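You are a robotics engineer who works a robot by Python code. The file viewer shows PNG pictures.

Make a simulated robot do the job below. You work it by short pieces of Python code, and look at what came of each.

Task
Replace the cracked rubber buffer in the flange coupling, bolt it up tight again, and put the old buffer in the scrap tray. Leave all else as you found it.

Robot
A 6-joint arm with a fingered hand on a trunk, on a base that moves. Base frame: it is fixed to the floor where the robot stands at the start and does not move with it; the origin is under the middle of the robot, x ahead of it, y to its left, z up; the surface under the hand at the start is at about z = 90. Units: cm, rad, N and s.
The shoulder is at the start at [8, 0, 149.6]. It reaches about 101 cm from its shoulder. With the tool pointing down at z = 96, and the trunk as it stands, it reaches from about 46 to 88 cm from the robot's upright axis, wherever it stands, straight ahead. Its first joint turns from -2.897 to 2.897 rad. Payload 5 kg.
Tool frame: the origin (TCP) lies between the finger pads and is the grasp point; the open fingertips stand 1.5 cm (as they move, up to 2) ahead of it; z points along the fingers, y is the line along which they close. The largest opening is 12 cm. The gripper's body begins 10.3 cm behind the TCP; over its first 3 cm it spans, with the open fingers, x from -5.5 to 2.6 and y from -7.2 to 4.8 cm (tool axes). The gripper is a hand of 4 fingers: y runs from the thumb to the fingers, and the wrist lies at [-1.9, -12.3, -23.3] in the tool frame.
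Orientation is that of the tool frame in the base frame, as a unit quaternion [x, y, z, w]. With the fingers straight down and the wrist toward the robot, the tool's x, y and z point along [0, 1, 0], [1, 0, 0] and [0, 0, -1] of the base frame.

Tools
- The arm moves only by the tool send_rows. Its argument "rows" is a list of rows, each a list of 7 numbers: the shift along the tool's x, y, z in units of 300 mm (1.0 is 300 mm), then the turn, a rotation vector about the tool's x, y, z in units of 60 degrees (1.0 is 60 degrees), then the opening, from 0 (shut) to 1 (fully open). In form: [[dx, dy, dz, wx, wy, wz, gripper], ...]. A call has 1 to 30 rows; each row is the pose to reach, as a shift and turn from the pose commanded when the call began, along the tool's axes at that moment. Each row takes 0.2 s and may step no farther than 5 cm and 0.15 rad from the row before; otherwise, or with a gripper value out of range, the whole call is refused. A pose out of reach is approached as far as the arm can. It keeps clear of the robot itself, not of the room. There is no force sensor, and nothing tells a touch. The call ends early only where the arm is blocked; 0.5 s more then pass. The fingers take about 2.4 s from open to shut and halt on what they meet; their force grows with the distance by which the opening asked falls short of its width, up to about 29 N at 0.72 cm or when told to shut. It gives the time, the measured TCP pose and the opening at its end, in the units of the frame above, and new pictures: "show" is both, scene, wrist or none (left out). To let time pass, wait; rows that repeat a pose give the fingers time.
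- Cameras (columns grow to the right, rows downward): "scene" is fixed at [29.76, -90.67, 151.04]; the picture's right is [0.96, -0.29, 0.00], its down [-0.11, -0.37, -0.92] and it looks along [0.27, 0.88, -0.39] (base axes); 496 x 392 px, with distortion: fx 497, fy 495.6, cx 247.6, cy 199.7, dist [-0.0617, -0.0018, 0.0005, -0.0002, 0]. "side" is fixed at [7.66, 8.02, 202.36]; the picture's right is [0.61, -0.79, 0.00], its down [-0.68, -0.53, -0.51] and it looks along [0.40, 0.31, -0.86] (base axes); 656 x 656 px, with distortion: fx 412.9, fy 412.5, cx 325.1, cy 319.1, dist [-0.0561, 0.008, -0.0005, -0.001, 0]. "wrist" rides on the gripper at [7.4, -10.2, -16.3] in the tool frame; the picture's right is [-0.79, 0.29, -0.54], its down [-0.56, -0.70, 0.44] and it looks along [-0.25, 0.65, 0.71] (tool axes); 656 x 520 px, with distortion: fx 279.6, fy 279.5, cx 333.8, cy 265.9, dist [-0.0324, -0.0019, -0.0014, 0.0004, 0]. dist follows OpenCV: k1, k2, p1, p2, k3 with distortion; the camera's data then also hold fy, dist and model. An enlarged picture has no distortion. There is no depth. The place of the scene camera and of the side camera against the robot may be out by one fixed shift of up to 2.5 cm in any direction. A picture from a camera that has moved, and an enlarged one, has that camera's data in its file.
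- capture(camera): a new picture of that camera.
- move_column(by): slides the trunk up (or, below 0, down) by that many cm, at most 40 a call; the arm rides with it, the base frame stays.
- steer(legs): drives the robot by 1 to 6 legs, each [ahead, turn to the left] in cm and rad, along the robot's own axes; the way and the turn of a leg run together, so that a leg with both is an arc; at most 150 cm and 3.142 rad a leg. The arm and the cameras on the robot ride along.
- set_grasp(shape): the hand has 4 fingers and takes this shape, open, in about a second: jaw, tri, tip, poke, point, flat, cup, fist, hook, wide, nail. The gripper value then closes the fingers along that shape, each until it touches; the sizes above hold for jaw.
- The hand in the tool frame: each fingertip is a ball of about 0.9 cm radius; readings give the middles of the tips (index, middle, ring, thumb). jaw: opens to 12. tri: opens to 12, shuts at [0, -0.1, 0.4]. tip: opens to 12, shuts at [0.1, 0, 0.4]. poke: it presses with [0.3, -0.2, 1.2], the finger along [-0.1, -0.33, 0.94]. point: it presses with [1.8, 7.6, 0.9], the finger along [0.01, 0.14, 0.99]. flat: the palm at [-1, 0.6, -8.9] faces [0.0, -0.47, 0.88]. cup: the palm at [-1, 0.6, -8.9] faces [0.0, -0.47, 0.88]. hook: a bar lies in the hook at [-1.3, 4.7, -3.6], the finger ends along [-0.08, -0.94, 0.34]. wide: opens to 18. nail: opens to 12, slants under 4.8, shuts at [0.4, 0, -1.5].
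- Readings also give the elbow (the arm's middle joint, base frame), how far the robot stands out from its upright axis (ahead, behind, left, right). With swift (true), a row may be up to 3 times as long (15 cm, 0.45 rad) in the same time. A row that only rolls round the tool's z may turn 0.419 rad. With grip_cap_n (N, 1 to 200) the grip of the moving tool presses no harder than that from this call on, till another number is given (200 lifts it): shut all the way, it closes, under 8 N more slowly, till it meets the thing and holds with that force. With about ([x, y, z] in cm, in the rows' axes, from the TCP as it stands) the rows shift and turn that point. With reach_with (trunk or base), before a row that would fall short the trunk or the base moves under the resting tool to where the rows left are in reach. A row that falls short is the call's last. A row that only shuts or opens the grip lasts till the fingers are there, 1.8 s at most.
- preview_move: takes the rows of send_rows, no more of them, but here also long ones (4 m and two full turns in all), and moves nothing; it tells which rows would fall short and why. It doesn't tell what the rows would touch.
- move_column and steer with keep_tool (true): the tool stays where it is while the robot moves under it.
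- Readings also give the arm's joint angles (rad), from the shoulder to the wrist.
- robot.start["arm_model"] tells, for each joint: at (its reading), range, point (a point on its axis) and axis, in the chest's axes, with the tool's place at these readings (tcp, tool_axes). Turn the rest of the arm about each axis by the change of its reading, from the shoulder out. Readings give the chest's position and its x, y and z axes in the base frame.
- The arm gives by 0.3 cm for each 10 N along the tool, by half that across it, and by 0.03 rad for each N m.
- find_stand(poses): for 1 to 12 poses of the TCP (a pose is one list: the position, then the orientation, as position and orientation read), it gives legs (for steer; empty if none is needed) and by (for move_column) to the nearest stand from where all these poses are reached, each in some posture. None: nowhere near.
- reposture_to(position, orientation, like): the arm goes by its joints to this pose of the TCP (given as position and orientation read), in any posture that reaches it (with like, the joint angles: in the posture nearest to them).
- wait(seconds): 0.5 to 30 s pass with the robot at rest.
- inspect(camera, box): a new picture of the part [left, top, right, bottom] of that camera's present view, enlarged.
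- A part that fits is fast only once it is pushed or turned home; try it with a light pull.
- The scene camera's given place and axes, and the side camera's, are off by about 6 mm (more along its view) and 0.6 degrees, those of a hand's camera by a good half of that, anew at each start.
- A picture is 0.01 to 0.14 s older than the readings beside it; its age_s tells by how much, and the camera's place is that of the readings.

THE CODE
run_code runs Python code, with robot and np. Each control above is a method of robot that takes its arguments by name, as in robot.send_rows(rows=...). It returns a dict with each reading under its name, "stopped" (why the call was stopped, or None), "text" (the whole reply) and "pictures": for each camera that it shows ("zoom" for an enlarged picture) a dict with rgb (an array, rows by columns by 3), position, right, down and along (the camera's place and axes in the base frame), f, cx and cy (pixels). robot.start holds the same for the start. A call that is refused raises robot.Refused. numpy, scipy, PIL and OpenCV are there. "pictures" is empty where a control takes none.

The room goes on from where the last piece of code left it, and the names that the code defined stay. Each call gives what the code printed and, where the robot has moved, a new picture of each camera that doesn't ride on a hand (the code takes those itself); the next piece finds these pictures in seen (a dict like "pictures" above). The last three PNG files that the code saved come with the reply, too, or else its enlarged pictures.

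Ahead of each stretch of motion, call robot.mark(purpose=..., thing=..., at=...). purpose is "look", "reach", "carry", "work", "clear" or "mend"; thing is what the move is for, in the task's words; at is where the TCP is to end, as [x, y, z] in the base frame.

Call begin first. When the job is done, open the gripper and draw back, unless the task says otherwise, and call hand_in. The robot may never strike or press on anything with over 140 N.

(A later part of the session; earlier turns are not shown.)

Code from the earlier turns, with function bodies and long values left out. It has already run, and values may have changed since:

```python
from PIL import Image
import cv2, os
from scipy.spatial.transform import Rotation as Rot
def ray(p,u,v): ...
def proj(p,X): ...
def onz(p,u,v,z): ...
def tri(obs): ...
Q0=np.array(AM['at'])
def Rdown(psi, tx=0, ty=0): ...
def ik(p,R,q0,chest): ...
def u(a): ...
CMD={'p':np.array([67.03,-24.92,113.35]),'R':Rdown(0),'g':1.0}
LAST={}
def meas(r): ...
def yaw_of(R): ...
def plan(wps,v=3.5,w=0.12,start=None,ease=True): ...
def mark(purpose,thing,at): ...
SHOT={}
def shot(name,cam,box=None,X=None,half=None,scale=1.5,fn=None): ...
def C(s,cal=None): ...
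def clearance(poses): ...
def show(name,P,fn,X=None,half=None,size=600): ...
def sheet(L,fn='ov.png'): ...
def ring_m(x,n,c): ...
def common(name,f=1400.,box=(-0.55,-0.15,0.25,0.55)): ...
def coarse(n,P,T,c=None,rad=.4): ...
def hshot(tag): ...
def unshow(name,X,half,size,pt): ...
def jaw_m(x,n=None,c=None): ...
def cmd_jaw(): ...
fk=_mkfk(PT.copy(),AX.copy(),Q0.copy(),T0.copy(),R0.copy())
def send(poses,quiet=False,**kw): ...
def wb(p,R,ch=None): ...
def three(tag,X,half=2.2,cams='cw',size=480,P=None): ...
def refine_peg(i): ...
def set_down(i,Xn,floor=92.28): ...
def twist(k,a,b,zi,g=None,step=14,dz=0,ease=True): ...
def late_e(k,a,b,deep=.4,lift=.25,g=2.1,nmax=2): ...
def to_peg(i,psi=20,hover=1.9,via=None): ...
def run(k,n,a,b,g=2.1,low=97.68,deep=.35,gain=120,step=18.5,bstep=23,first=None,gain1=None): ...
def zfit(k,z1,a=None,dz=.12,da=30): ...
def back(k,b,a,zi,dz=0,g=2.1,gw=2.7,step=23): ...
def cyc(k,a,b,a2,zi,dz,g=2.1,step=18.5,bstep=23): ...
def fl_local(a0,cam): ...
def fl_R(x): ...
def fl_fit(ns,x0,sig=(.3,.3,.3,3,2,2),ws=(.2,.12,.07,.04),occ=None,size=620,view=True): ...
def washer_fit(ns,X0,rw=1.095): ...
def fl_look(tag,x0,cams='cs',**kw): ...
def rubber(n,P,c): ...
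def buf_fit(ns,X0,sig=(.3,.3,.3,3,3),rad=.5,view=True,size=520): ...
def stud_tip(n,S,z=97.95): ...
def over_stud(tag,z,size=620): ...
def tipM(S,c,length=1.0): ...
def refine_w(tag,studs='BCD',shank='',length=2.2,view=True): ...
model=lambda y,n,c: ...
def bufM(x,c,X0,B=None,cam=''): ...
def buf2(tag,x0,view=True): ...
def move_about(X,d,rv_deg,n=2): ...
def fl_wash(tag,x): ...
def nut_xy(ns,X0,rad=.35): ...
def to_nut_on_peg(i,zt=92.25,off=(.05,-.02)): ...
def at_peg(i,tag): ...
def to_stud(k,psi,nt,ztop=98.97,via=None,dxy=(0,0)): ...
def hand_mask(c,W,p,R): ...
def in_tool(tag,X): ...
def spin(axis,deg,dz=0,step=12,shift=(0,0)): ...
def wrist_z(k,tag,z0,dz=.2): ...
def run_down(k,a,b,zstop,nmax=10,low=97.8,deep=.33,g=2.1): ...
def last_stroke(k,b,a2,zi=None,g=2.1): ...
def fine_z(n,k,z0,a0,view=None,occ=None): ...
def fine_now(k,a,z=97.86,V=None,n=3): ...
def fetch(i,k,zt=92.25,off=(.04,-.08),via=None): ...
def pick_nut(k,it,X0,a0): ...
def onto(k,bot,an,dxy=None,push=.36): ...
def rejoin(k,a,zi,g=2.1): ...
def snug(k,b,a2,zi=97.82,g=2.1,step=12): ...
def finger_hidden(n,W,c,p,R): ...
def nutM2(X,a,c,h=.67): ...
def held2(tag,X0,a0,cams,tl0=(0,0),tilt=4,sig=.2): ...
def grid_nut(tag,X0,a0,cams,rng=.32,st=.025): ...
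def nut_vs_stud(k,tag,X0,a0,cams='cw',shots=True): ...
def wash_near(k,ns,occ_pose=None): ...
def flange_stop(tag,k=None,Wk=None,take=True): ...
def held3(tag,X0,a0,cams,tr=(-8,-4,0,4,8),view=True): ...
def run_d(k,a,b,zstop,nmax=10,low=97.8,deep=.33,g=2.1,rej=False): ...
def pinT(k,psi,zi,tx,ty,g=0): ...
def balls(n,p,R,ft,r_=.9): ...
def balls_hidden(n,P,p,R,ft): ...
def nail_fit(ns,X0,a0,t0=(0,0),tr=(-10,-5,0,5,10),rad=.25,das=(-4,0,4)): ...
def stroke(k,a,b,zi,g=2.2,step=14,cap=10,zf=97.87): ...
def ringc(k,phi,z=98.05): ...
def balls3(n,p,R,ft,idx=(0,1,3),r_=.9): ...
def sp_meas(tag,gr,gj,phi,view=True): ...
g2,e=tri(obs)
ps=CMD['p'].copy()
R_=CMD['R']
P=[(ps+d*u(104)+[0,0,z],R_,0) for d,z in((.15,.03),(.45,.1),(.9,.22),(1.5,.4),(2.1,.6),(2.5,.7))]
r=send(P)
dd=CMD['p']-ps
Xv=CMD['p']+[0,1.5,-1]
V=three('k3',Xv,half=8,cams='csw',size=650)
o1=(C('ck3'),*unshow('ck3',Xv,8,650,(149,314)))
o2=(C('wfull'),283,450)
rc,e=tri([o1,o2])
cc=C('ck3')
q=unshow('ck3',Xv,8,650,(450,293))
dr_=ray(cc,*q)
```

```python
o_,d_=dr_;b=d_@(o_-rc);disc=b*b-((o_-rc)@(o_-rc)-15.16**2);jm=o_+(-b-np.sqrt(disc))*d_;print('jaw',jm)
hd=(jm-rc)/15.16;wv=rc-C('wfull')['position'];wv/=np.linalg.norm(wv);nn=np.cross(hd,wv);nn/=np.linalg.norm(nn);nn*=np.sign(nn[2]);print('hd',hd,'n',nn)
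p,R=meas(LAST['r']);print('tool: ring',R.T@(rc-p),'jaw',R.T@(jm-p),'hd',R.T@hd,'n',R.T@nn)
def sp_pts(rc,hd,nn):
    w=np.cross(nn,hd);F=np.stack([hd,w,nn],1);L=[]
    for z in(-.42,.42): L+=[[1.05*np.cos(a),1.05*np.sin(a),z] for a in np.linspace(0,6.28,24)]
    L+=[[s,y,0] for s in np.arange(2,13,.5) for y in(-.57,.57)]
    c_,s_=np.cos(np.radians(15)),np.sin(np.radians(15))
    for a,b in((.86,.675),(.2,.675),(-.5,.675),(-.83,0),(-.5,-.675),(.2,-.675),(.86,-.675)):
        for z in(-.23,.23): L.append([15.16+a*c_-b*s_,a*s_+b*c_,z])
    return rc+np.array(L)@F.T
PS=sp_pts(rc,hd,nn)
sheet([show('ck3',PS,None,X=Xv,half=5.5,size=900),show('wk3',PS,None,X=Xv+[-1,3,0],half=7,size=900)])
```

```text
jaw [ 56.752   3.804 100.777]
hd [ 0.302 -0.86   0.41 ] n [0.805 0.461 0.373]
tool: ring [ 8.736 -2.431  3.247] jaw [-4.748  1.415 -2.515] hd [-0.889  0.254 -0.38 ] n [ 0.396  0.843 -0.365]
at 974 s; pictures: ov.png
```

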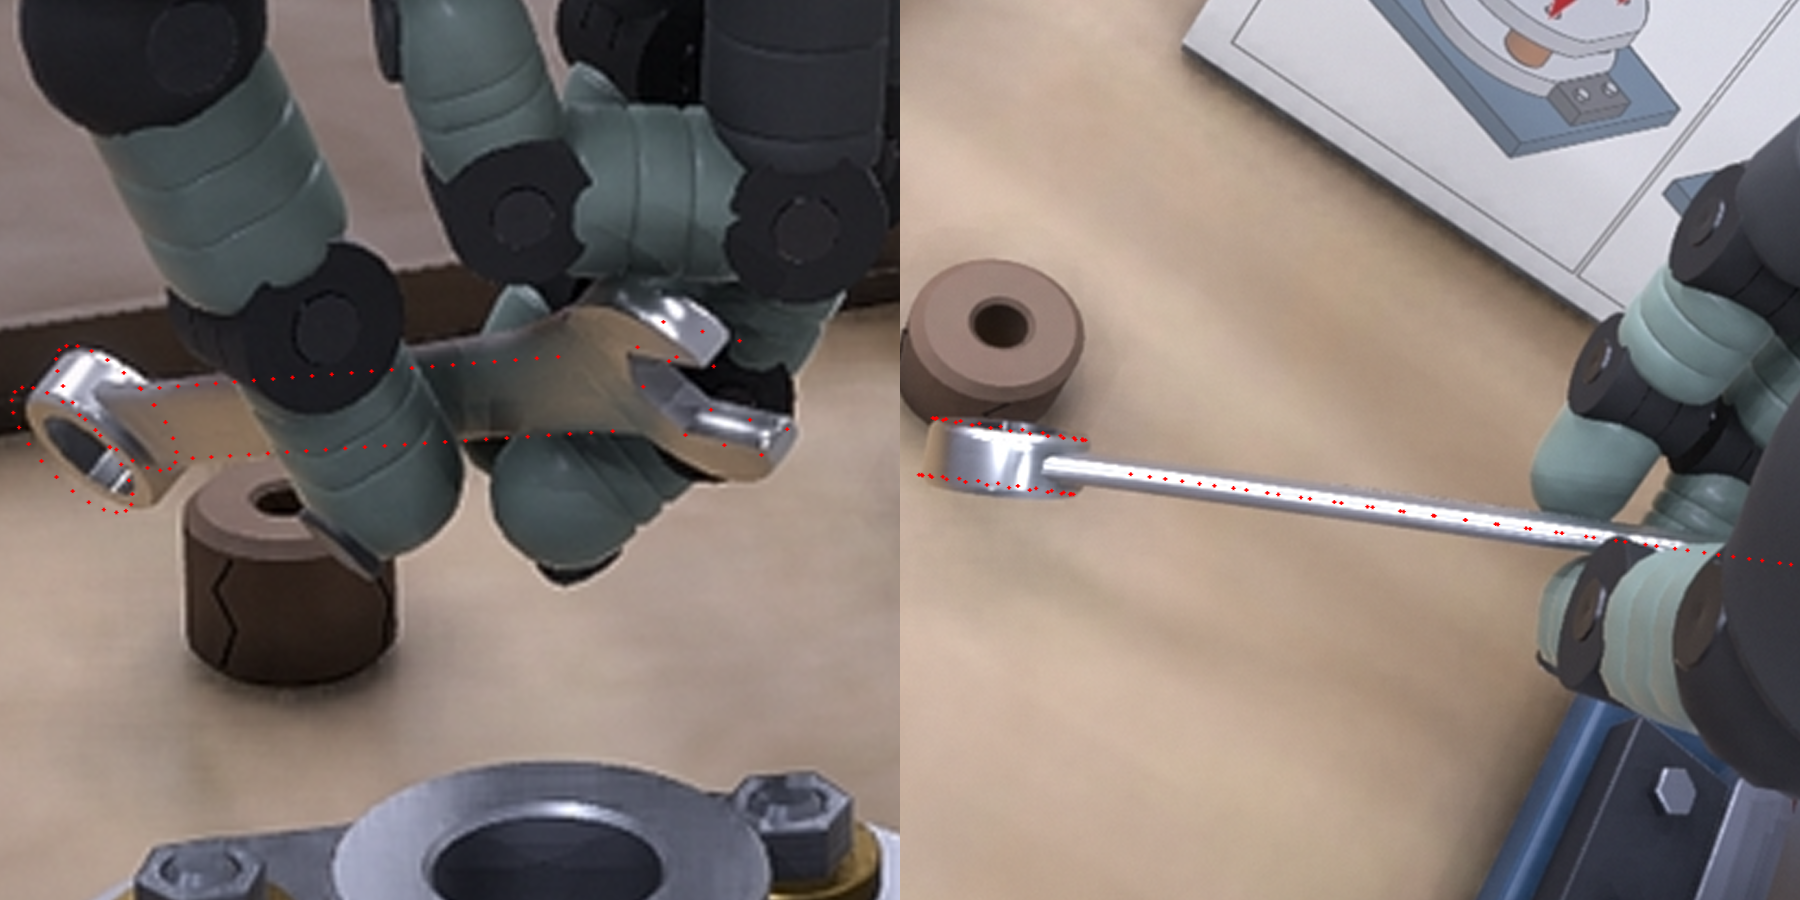

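```python
c=C('sp')
for pt in((200,668),(450,853),(515,900),(700,632),(950,275)): print(pt,onz(c,*pt,91.8).round(2))
rcT,hdT,nT=R.T@(rc-p),R.T@hd,R.T@nn
def sp_place(rc_,phi_,roll,slope=0):
    h=u(phi_)*np.cos(np.radians(slope))+[0,0,np.sin(np.radians(slope))];w=u(phi_+90);up=np.cross(h,w);n_=up*np.cos(np.radians(roll))+w*np.sin(np.radians(roll))
    A=np.stack([h,np.cross(n_,h),n_],1);B=np.stack([hdT,np.cross(nT,hdT),nT],1);R_=A@B.T;return np.array(rc_)-R_@rcT,R_,h,n_
ft=np.array(LAST['r']['fingertips'])
for roll in(66,58,50):
    p_,R_,h_,n_=sp_place([44.25,35.7,92.9],-45.5,roll);PS=sp_pts(np.array([44.25,35.7,92.9]),h_,n_)
    print(roll,p_.round(2),'z axis',R_[:,2].round(2),'yaw %.0f'%yaw_of(R_),wb(p_,R_),'tips',(p_+ft[[0,1,3]]@R_.T).round(2).tolist(),'ring low',PS[:48][PS[:48,2].argmin()].round(2),'jaw low',PS[-14:][PS[-14:,2].argmin()].round(2))
```

```text
(200, 668) [45.   32.62 91.8 ]
(450, 853) [44.87 27.02 91.8 ]
(515, 900) [44.86 25.61 91.8 ]
(700, 632) [50.98 25.86 91.8 ]
(950, 275) [59.61 26.16 91.8 ]
66 [50.96 28.8  92.46] z axis [-0.26  0.28 -0.92] yaw 30 -1.142 tips [[51.13, 30.33, 92.39], [51.82, 28.43, 91.51], [49.75, 28.29, 92.29]] ring low [44.23 35.78 91.77] jaw low [55.44 24.52 92.01]
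58 [51.   28.84 92.45] z axis [-0.17  0.37 -0.91] yaw 30 -1.001 tips [[51.17, 30.37, 92.56], [51.96, 28.56, 91.56], [49.82, 28.36, 92.12]] ring low [44.34 35.89 91.79] jaw low [55.53 24.61 92.04]
50 [51.05 28.89 92.46] z axis [-0.08  0.46 -0.89] yaw 30 -0.867 tips [[51.2, 30.39, 92.73], [52.09, 28.69, 91.65], [49.9, 28.44, 91.97]] ring low [44.45 36.   91.83] jaw low [55.61 24.69 92.08]
at 974 s; pictures: none, as the robot has not moved
```

```python
RC0=np.array([44.6,36.05,92.9]);pS,RS,h_,n_=sp_place(RC0,-45.5,52)
ps=CMD['p'].copy();Rn0=CMD['R'].copy();rv=Rot.from_matrix(RS@Rn0.T).as_rotvec();f=lambda t:Rot.from_rotvec(rv*t).as_matrix()@Rn0
P=plan([(ps+[-.6,2.5,1.6],f(.15),None),((52.6,20,99.3),f(.7),None),(pS+[.1,-1,3.6],f(.98),None),(pS+[0,0,1.5],RS,None)],v=[1.5,2.4,2.2,1.1],w=.07);clearance(P);print(len(P),np.degrees(np.linalg.norm(rv)))
print([((p_+R_@rcT).round(1).tolist(),(p_+R_@(rcT+15.16*hdT)).round(1).tolist()) for p_,R_,_ in P[::2]])
mark('mend','spanner',pS);r=send(P);print(r['fingertips'])
p,R=meas(r);PS=sp_pts(p+R@rcT,R@hdT,R@nT)
three('k4',p,half=6,cams='csw');sheet([show(k+'k4',PS,None,X=p,half=9,size=660) for k in 'csw'])
```

```text
clear wrist/hand/cam [22.506  5.547 27.56 ] ik err 0.0 q end [-0.31  -0.001  0.     1.598  0.64  -0.93  -0.299]
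15 39.043695894516794
[([52.0, 17.4, 95.2], [56.8, 4.3, 101.2]), ([50.8, 19.8, 97.0], [56.6, 6.7, 102.0]), ([49.2, 22.9, 97.8], [56.3, 10.0, 101.4]), ([47.5, 26.1, 98.5], [56.0, 13.7, 100.7]), ([46.2, 29.8, 98.5], [55.7, 18.0, 99.7]), ([45.0, 34.0, 97.3], [55.4, 22.9, 97.6]), ([44.6, 35.8, 95.5], [55.2, 24.9, 95.5]), ([44.6, 36.0, 94.4], [55.2, 25.2, 94.4])]
t 977.5 p [51.37 29.22 93.97] dp [-0.014 -0.007  0.013] drot(deg,base) [ 0.04  0.07 -0.11] yaw 29.5 grip 0.2 STOP: None
[[0.96, 0.41, 0.13], [-1.03, 0.57, 0.32], [-3.29, -0.49, -7.81], [0.01, -0.46, 0.16]]
at 978 s; pictures: scene, side, ov.png
```

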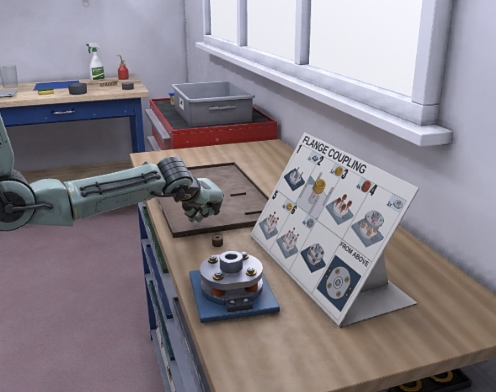

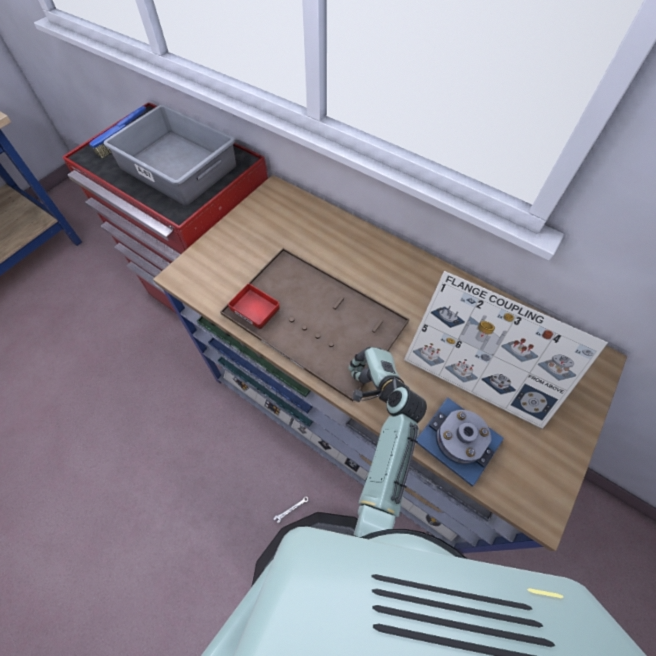

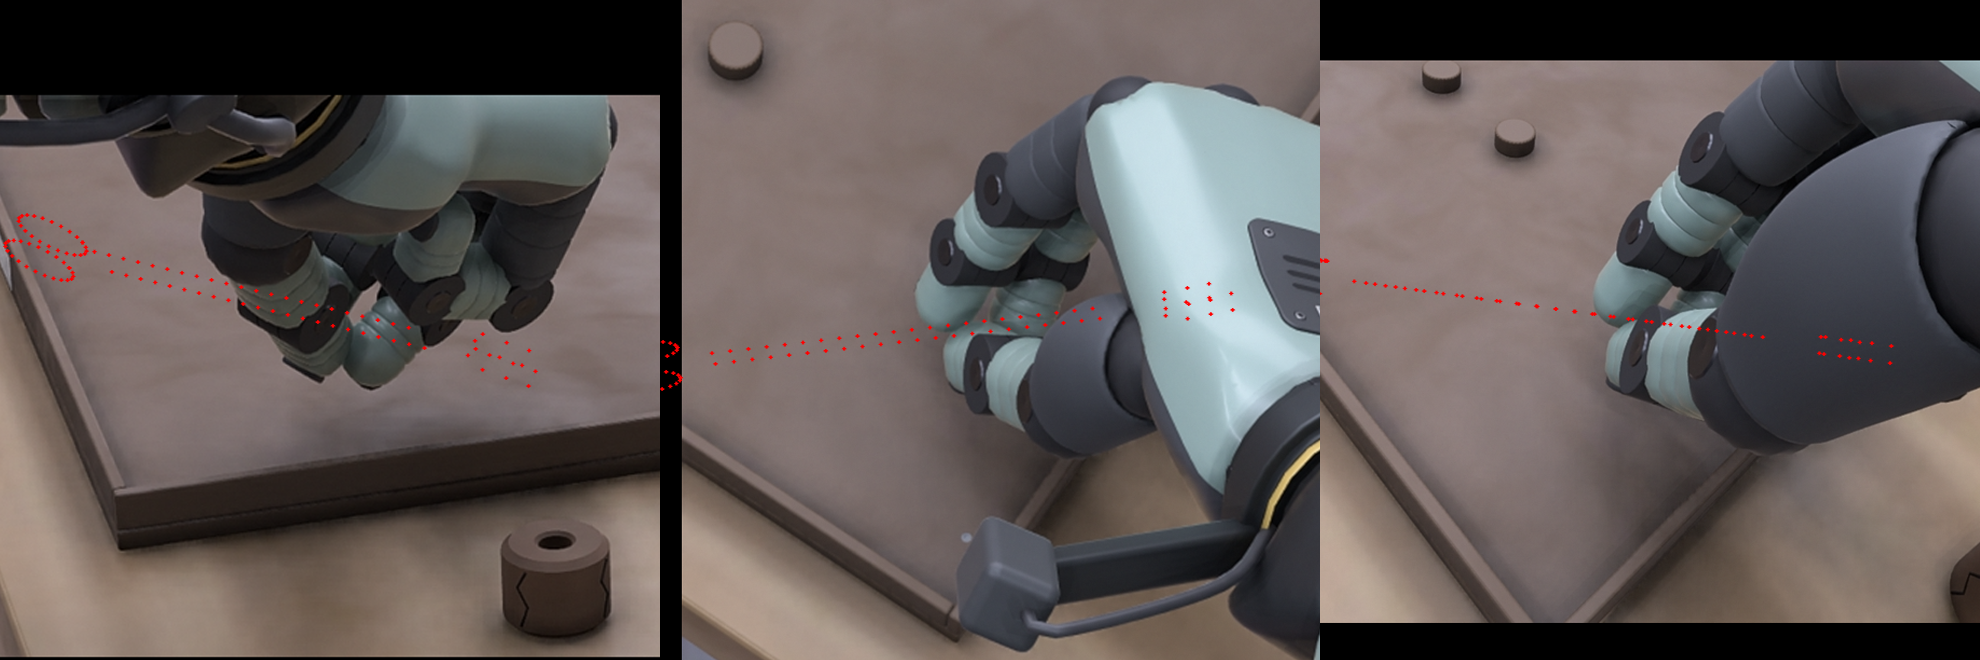

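```python
shot('sfull','side',fn='t');c=C('sfull');os.remove('t.png')
for pt in((276,520),(307,499)): print(onz(c,(pt[0]+.5)*1.5-.5,(pt[1]+.5)*1.5-.5,.4).round(1))
z_=robot.inspect(camera='side',box=[230,455,350,565])['pictures']['zoom'];Image.fromarray(z_['rgb']).resize((1000,1000*z_['rgb'].shape[0]//z_['rgb'].shape[1])).save('fl.png')
z_=robot.inspect(camera='side',box=[130,330,560,656])['pictures']['zoom'];Image.fromarray(z_['rgb']).resize((1200,1200*z_['rgb'].shape[0]//z_['rgb'].shape[1])).save('fl2.png')
z_=robot.inspect(camera='scene',box=[0,190,300,392])['pictures']['zoom'];Image.fromarray(z_['rgb']).resize((1200,1200*z_['rgb'].shape[0]//z_['rgb'].shape[1])).save('fl3.png')
print(LAST['r']['text']);print(robot.start['text'])
```

```text
[ 8.1 34.9  0.4]
[23.4 29.4  0.4]
time_s: 977.5
position: [51.37, 29.22, 93.97]
orientation: [0.476, 0.848, 0.171, -0.154]
grip_width: 0.2
shape: tri
fingertips: [[0.96, 0.41, 0.13], [-1.03, 0.57, 0.32], [-3.29, -0.49, -7.81], [0.01, -0.46, 0.16]]
joint angles: [-0.311, 0.0, 0.0, 1.599, 0.639, -0.93, -0.295]
elbow: [11.71, 1.33, 115.05]
joints allow a turn about the tool's z of: [3.142, -2.618]
trunk travel left (down, up): [-83.8, 0.2]
robot x, y, heading: [-0.51, 0.21, -0.007]
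stands out: [58.8, 29.6, 33.8, 33.8]
chest position: [-0.05, -0.07, 155.95]
chest axes: [[1.0, 0.0, 0.0001], [0.0, 1.0, 0.0], [-0.0001, 0.0, 1.0]]
time_s: 0.0
position: [67.06, -24.91, 113.41]
orientation: [0.707, 0.707, 0.0, 0.0]
grip_width: 11.98
shape: jaw
fingertips: [[0.81, 6.82, 0.43], [-1.39, 6.87, 0.52], [-3.6, 6.87, 0.05], [-0.04, -6.86, 0.18]]
joint angles: [0.522, 0.578, 0.0, 1.698, 0.307, -1.689, -0.393]
elbow: [30.17, -12.54, 117.76]
trunk travel left (down, up): [-77.5, 6.5]
robot x, y, heading: [-0.51, 0.21, -0.007]
stands out: [76.2, 29.6, 33.8, 33.8]
chest position: [0.04, -0.01, 149.53]
chest axes: [[1.0, 0.0, -0.0001], [0.0, 1.0, 0.0001], [0.0001, -0.0001, 1.0]]
at 978 s; pictures: fl.png, fl2.png, fl3.png
```

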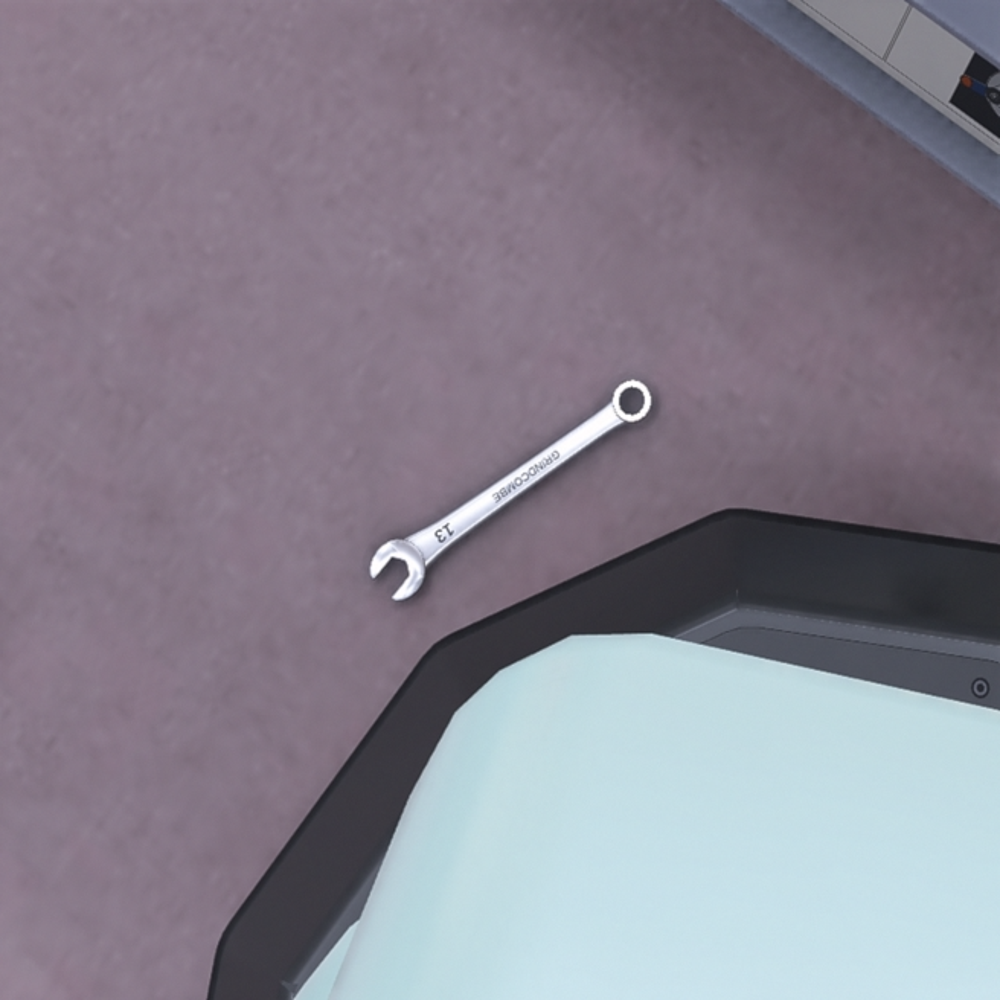

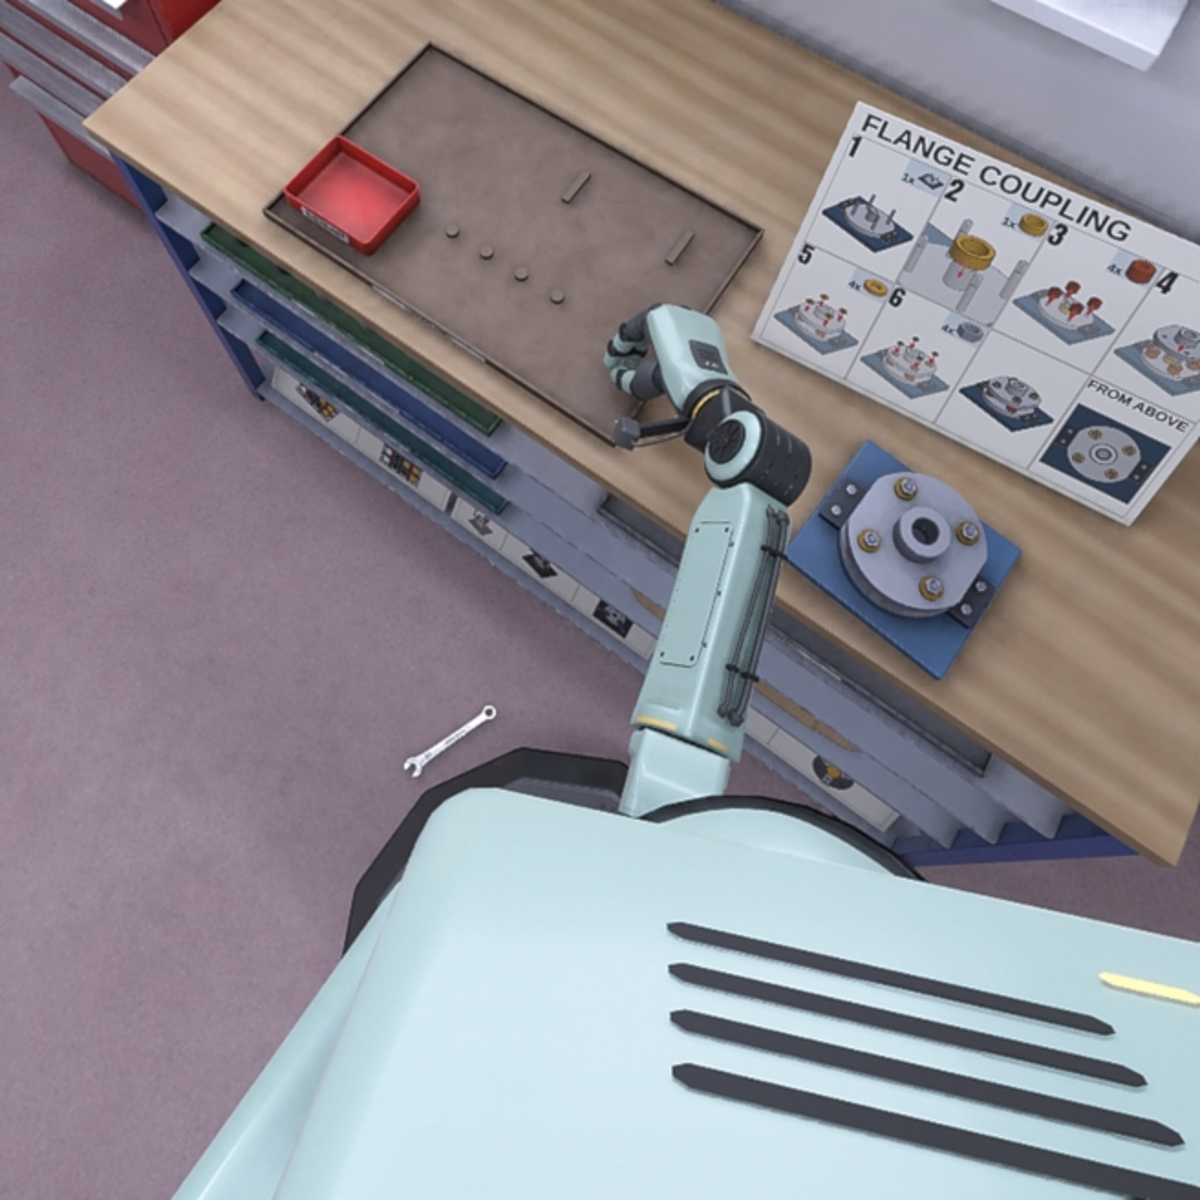

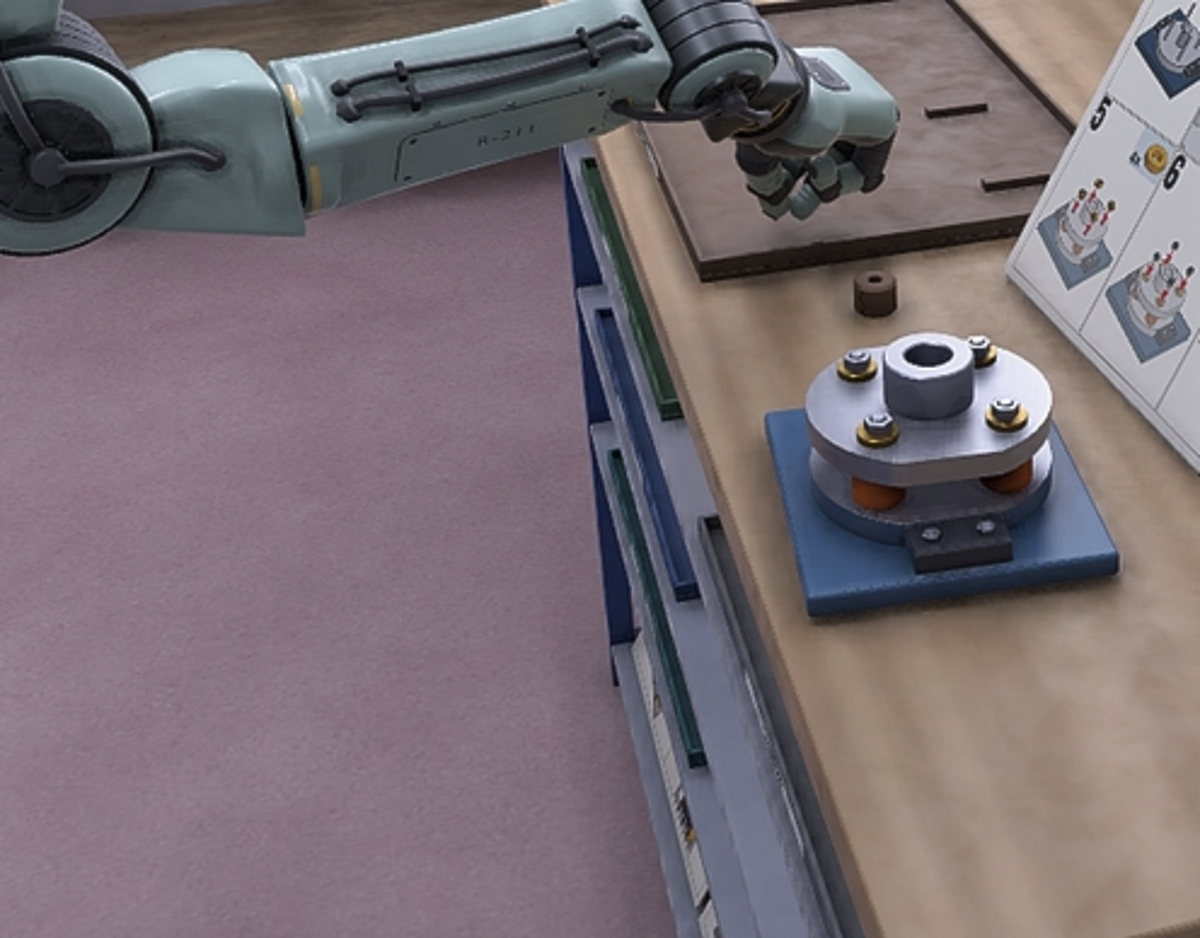

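```python
gr=np.array([23.3,29.3,.85]);shot('sf1','side',X=gr,half=5,fn='t');gj=np.array([9.,34.5,.25]);shot('sf2','side',X=gj,half=5,fn='t');shot('sf3','side',X=(gr+gj)/2,half=11,fn='t');os.remove('t.png')
c=C('sf3');
x=np.r_[gr,0,0,-20,.746,1.023];d,sc=coarse('sf1',*ring_m(x,0,0),rad=1.0);FR=onz(C('sf1'),*proj(C('sf1'),gr+d)[0],.85);print(FR,sc)
xj=np.r_[gj,0,0,175];d,sc=coarse('sf2',*jaw_m(xj),rad=1.0);FJ=onz(C('sf2'),*proj(C('sf2'),gj+d)[0],.25);print(FJ,sc,np.linalg.norm(FJ-FR),np.degrees(np.arctan2(*(FJ-FR)[1::-1])))
sheet([show('sf1',ring_m(np.r_[FR,x[3:]],0,0)[0],None,X=FR,half=2.5,size=450),show('sf2',jaw_m(np.r_[FJ,0,0,175])[0],None,X=FJ,half=2.5,size=450)])
FM=(FR+FJ)/2
for psi in(-110,70):
  for d in(15,20,25,30,35,40):
    for ch in(72.5,80):
        q=Q0.copy();pt=np.r_[FM[0]+d,FM[1],-.5];al=np.degrees(np.arctan2(pt[1],pt[0]))
        for a in np.linspace(al,psi,12): q,e=ik(pt,Rdown(a),q,np.array([0,0,ch]))
        print(psi,d,ch,np.round(q,2),round(float(e),3))
```

```text
[22.965 29.888  0.85 ] 1.0
[ 8.627 34.706  0.25 ] 1.0 15.137117740533114 161.42570963535104
-110 15 72.5 [-1.06  0.41  0.    0.85 -0.11 -1.9   2.97] 0.0
-110 15 80 [-1.05  0.62  0.    0.22 -0.1  -1.45  3.  ] 0.053
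-110 20 72.5 [-0.97  0.53  0.    0.66 -0.15 -1.81  2.91] 0.0
-110 20 80 [-0.97  0.65  0.    0.21 -0.15 -1.41  2.95] 0.108
-110 25 72.5 [-0.9   0.76  0.    0.21 -0.19 -1.58  2.88] 0.01
-110 25 80 [-0.9   0.67  0.    0.21 -0.19 -1.37  2.89] 0.174
-110 30 72.5 [-0.83  0.78  0.    0.21 -0.23 -1.53  2.82] 0.086
-110 30 80 [-0.83  0.69  0.    0.21 -0.23 -1.32  2.83] 0.249
-110 35 72.5 [-0.77  0.8   0.    0.21 -0.26 -1.47  2.76] 0.171
-110 35 80 [-0.76  0.71  0.    0.21 -0.26 -1.27  2.78] 0.332
-110 40 72.5 [-0.72  0.82  0.    0.21 -0.29 -1.41  2.71] 0.263
-110 40 80 [-0.71  0.73  0.    0.21 -0.29 -1.21  2.73] 0.424
70 15 72.5 [-0.78 -0.2   0.    1.62  0.35 -0.85 -0.6 ] 0.0
70 15 80 [-0.78 -0.13  0.    1.32  0.45 -0.64 -0.73] 0.0
70 20 72.5 [-0.67 -0.11  0.    1.53  0.42 -0.9  -0.73] 0.0
70 20 80 [-0.67 -0.04  0.    1.22  0.52 -0.68 -0.88] 0.0
70 25 72.5 [-0.58 -0.01  0.    1.43  0.46 -0.93 -0.83] 0.0
70 25 80 [-0.58  0.07  0.    1.1   0.58 -0.71 -1.  ] 0.0
70 30 72.5 [-0.52  0.1   0.    1.3   0.5  -0.94 -0.91] 0.0
70 30 80 [-0.52  0.19  0.    0.94  0.64 -0.72 -1.11] 0.0
70 35 72.5 [-0.46  0.22  0.    1.14  0.54 -0.94 -0.99] 0.0
70 35 80 [-0.46  0.35  0.    0.7   0.72 -0.68 -1.25] 0.0
70 40 72.5 [-0.42  0.36  0.    0.93  0.59 -0.9  -1.08] 0.0
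70 40 80 [-0.42  0.62  0.    0.21  0.96 -0.54 -1.58] 0.027
at 978 s; pictures: ov.png
```

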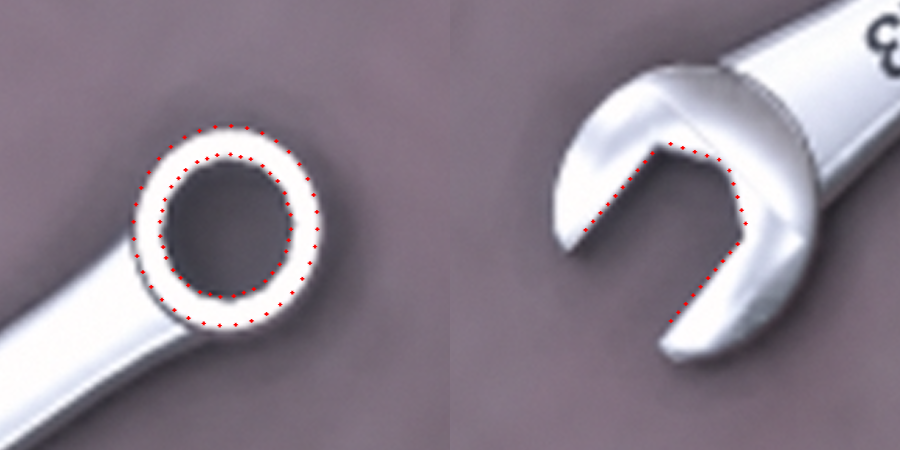

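```python
PHF=161.4;Rf=Rdown(PHF+90-360);qf=Rot.from_matrix(Rf).as_quat()
FG=FR+7.7*u(PHF);FG[2]=-.5
print(robot.find_stand(poses=[[*map(float,FG+[18,0,0]),*map(float,qf)],[*map(float,FG+[18,0,6]),*map(float,qf)]])['text'])
q=np.array(LAST['r']['joint angles']);ch=np.array([0,0,155.9])
for psi,z in zip(np.linspace(20,-108.6,9),np.linspace(100,88,9)):
    q,e=ik(np.r_[FG[0]+18,FG[1],z],Rdown(psi),q,ch);print(round(psi),z,q.round(2),round(float(e),3),(fk(q,True)[2][[3,5]]+ch).round(0).tolist())
```

```text
legs: [[0.0, -1.107], [-16.77, 0.0], [0.0, 1.107]]
by: -80.0
20 100.0 [-1.06 -0.17  0.    2.09 -0.41 -1.42  0.67] 0.0 [[6.0, -3.0, 115.0], [23.0, 26.0, 123.0]]
4 98.5 [-1.14 -0.12  0.    2.   -0.56 -1.54  0.99] 0.0 [[8.0, -1.0, 115.0], [22.0, 30.0, 122.0]]
-12 97.0 [-1.19 -0.05  0.    1.89 -0.64 -1.68  1.28] 0.0 [[9.0, 2.0, 115.0], [21.0, 33.0, 120.0]]
-28 95.5 [-1.21  0.03  0.    1.76 -0.66 -1.82  1.54] 0.0 [[10.0, 5.0, 115.0], [22.0, 36.0, 119.0]]
-44 94.0 [-1.2   0.11  0.    1.62 -0.63 -1.93  1.8 ] 0.0 [[11.0, 8.0, 116.0], [24.0, 40.0, 117.0]]
-60 92.5 [-1.17  0.19  0.    1.47 -0.56 -2.01  2.07] 0.014 [[12.0, 10.0, 117.0], [26.0, 42.0, 116.0]]
-76 91.0 [-1.12  0.25  0.    1.33 -0.45 -2.01  2.34] 0.078 [[14.0, 12.0, 117.0], [29.0, 43.0, 114.0]]
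-93 89.5 [-1.07  0.34  0.    1.14 -0.31 -2.01  2.62] 0.097 [[16.0, 15.0, 119.0], [32.0, 44.0, 112.0]]
-109 88.0 [-1.02  0.43  0.    0.96 -0.16 -2.01  2.89] 0.06 [[19.0, 17.0, 120.0], [36.0, 45.0, 110.0]]
at 978 s; pictures: scene, side
```

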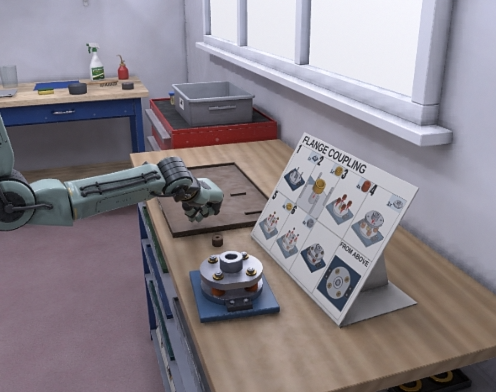

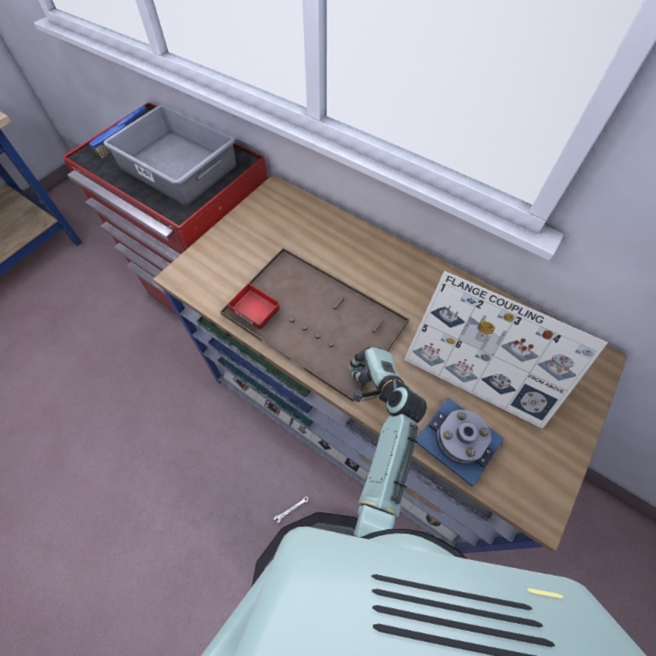

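```python
def after_arc(s,th):
    Rr=s/th;return np.array([Rr*np.sin(th),Rr*(1-np.cos(th)),0])
for s,th in((-30,-.9),(-33,-.9),(-34,-1.0),(-28,-.6),(-36,-.9)):
    b=after_arc(s,th);Q=Rot.from_euler('z',-th).as_matrix();pr=Q@(FG-b);Rr=Q@Rf;qq=Rot.from_matrix(Rr).as_quat()
    t=robot.find_stand(poses=[[*map(float,pr+[0,0,z]),*map(float,qq)] for z in(0,6)])['text'].replace('\n',' ')
    q=Q0.copy();al=np.degrees(np.arctan2(pr[1],pr[0]))
    for a in np.linspace(al,yaw_of(Rr),12): q,e=ik(pr,Rdown(a),q,np.array([0,0,74.]))
    print(s,th,b.round(1),pr.round(1),'r %.1f'%np.hypot(*pr[:2]),t,q.round(2),round(float(e),3),(fk(q,True)[2][3]+[0,0,74]).round(0))
print(robot.find_stand(poses=[[*map(float,FG+[0,0,z]),*map(float,qf)] for z in(0,6)])['text'])
```

```text
-30 -0.9 [-26.1  12.6   0. ] [10.5 45.  -0.5] r 46.2 legs: None by: None [-1.68  0.64  0.    0.38 -0.28 -1.62  2.74] 0.0 [ 5. 27. 44.]
-33 -0.9 [-28.7  13.9   0. ] [13.1 46.3 -0.5] r 48.1 legs: None by: None [-1.63  0.73  0.    0.21 -0.3  -1.51  2.73] 0.015 [ 6. 30. 46.]
-34 -1.0 [-28.6  15.6   0. ] [ 9.9 46.3 -0.5] r 47.3 legs: None by: None [-1.7   0.73  0.    0.21 -0.32 -1.51  2.71] 0.005 [ 4. 30. 46.]
-28 -0.6 [-26.3   8.2   0. ] [21.  43.7 -0.5] r 48.5 legs: None by: None [-1.43  0.73  0.    0.21 -0.25 -1.53  2.81] 0.014 [12. 30. 46.]
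-36 -0.9 [-31.3  15.1   0. ] [15.7 47.5 -0.5] r 50.1 legs: None by: None [-1.58  0.74  0.    0.21 -0.33 -1.48  2.69] 0.042 [ 8. 30. 47.]
legs: None
by: None
at 978 s; pictures: scene, side
```

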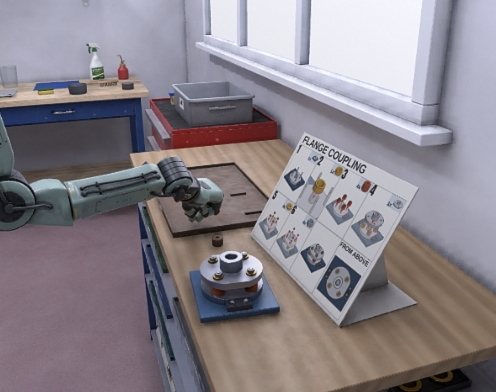

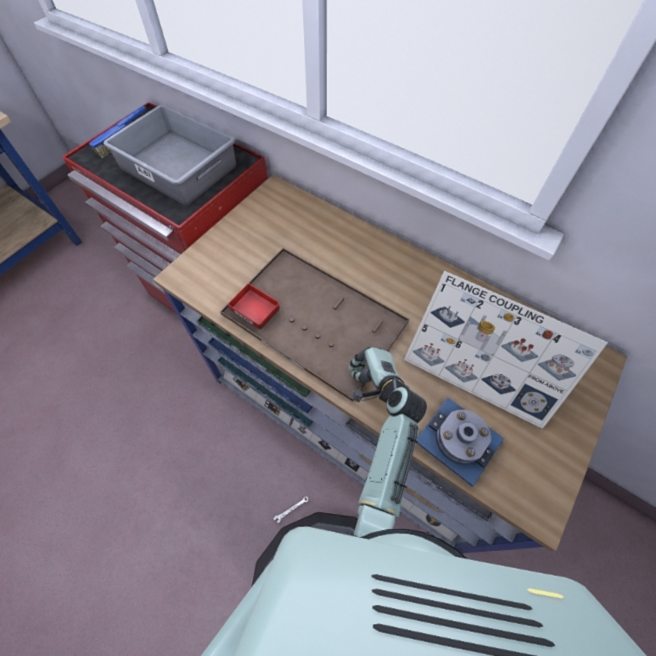

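```python
b=np.array([-36,61,0.]);Q=Rot.from_euler('z',np.pi/2).as_matrix();pr=Q@(FG-b);Rr=Q@Rf;qq=Rot.from_matrix(Rr).as_quat();print(pr,yaw_of(Rr))
print(robot.find_stand(poses=[[*map(float,pr+[0,0,z]),*map(float,qq)] for z in(0,6,20)])['text'])
for ch,z in((76,-.5),(76,20),(155.9,100),(155.9,96)):
    q=Q0.copy();al=np.degrees(np.arctan2(pr[1],pr[0]))
    for a in np.linspace(al,yaw_of(Rr),12): q,e=ik(np.r_[pr[:2],z],Rdown(a),q,np.array([0,0,ch]))
    print(ch,z,q.round(2),round(float(e),3),(fk(q,True)[2][3]+[0,0,ch]).round(0))
L=[]
for cx_,cy_ in [(-36*np.sin(t),36-36*np.cos(t)) for t in np.linspace(0,np.pi/2,4)]+[(-36,61)]:
    L+=[[cx_+36*np.cos(a),cy_+36*np.sin(a),0] for a in np.linspace(0,6.28,60)]
a=SHOT['sfull']['rgb'].copy();q=(proj(C('sfull'),np.array(L))+.5)/1.5-.5
for v in q:
    if abs(v).max()<2000: cv2.circle(a,(int(v[0]),int(v[1])),1,(255,0,0),-1)
Image.fromarray(a).resize((984,984)).save('ov.png')
```

```text
[28.656 51.667 -0.5  ] -18.600000000000005
legs: [[0.0, -0.785], [-10.61, 0.0], [0.0, 1.047]]
by: -80.0
76 -0.5 [-1.41  0.7   0.    0.21 -0.71 -1.12  2.12] 0.034 [13. 29. 47.]
76 20 [-1.42  0.42  0.    1.34 -0.66 -1.83  1.59] 0.0 [11. 20. 41.]
155.9 100 [-1.42  0.42  0.    1.34 -0.66 -1.83  1.58] 0.0 [ 11.  20. 120.]
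155.9 96 [-1.42  0.42  0.    1.23 -0.65 -1.74  1.66] 0.0 [ 11.  20. 120.]
at 978 s; pictures: scene, side, ov.png
```

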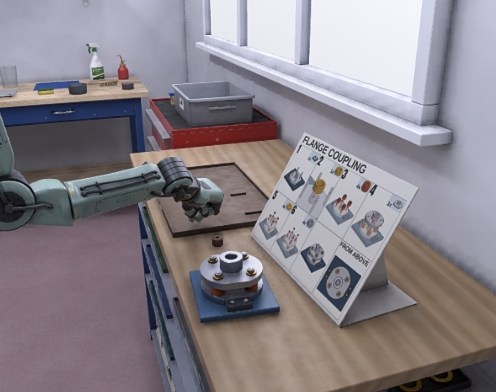

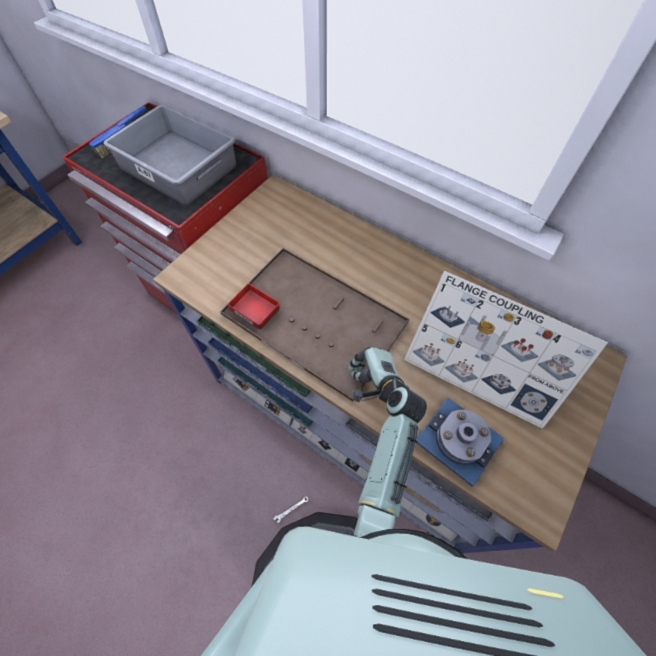

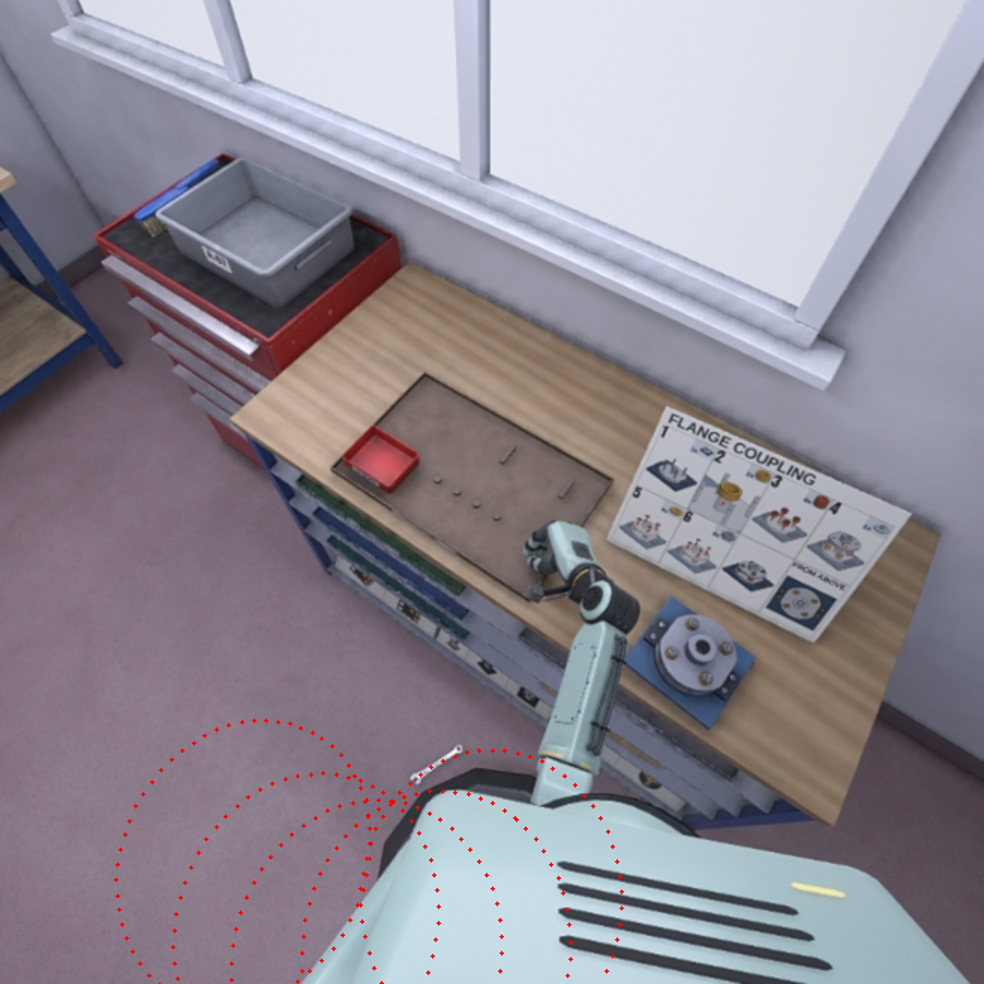

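```python
b=np.array([-32,60,0.]);pr=Q@(FG-b);print(pr)
for ch,z in((73,-.5),(76,-.5),(155.9,98)):
    q=Q0.copy();al=np.degrees(np.arctan2(pr[1],pr[0]))
    for a in np.linspace(al,-18.6,12): q,e=ik(np.r_[pr[:2],z],Rdown(a),q,np.array([0,0,ch]))
    print(ch,z,q.round(2),round(float(e),3))
ps=CMD['p'].copy();Rn0=CMD['R'].copy();rv=Rot.from_matrix(Rr@Rn0.T).as_rotvec();f=lambda t:Rot.from_rotvec(rv*t).as_matrix()@Rn0
P=plan([(ps+[-2.5,1,3.2],f(.12),None),(np.r_[38,39,99.5],f(.6),None),(np.r_[pr[:2],97],Rr,None)],v=[2.6,4,4],w=.13);clearance(P);print(len(P))
mark('mend','spanner',FG);r=send(P)
r=robot.steer(legs=[[-32*np.pi/2,-np.pi/2],[-28,0]]);LAST['r']=r;print(r['text'])
```

```text
[27.656 47.667 -0.5  ]
73 -0.5 [-1.42  0.39  0.    0.87 -0.64 -1.43  1.9 ] 0.0
76 -0.5 [-1.42  0.46  0.    0.66 -0.66 -1.31  1.99] 0.0
155.9 98 [-1.42  0.31  0.    1.46 -0.66 -1.84  1.59] 0.0
clear wrist/hand/cam [23.599  8.768 29.687] ik err 0.0 q end [-1.423  0.311  0.     1.431 -0.656 -1.814  1.608]
11
t 980.6 p [27.77 47.77 96.94] dp [ 0.114  0.103 -0.06 ] drot(deg,base) [0.   0.   0.05] yaw -18.6 grip 0.0 STOP: None
time_s: 987.8
position: [16.57, 31.31, 96.99]
orientation: [0.985, -0.172, 0.0, 0.0]
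grip_width: 0.0
shape: tri
fingertips: [[1.06, 0.53, 0.52], [-1.17, 0.51, 0.39], [-3.29, -0.49, -7.81], [-0.01, -0.39, 0.3]]
joint angles: [-1.421, 0.311, 0.0, 1.431, -0.654, -1.813, 1.602]
elbow: [-14.63, 49.34, 118.12]
trunk travel left (down, up): [-83.8, 0.2]
robot x, y, heading: [-30.71, 60.15, -1.596]
stands out: [32.8, 29.6, 60.3, 33.8]
chest position: [-30.57, 60.39, 155.73]
chest axes: [[-0.0238, -0.9997, 0.0013], [0.9997, -0.0238, -0.0001], [0.0001, 0.0013, 1.0]]
cut short: leg 1
at 988 s; pictures: scene, side
```

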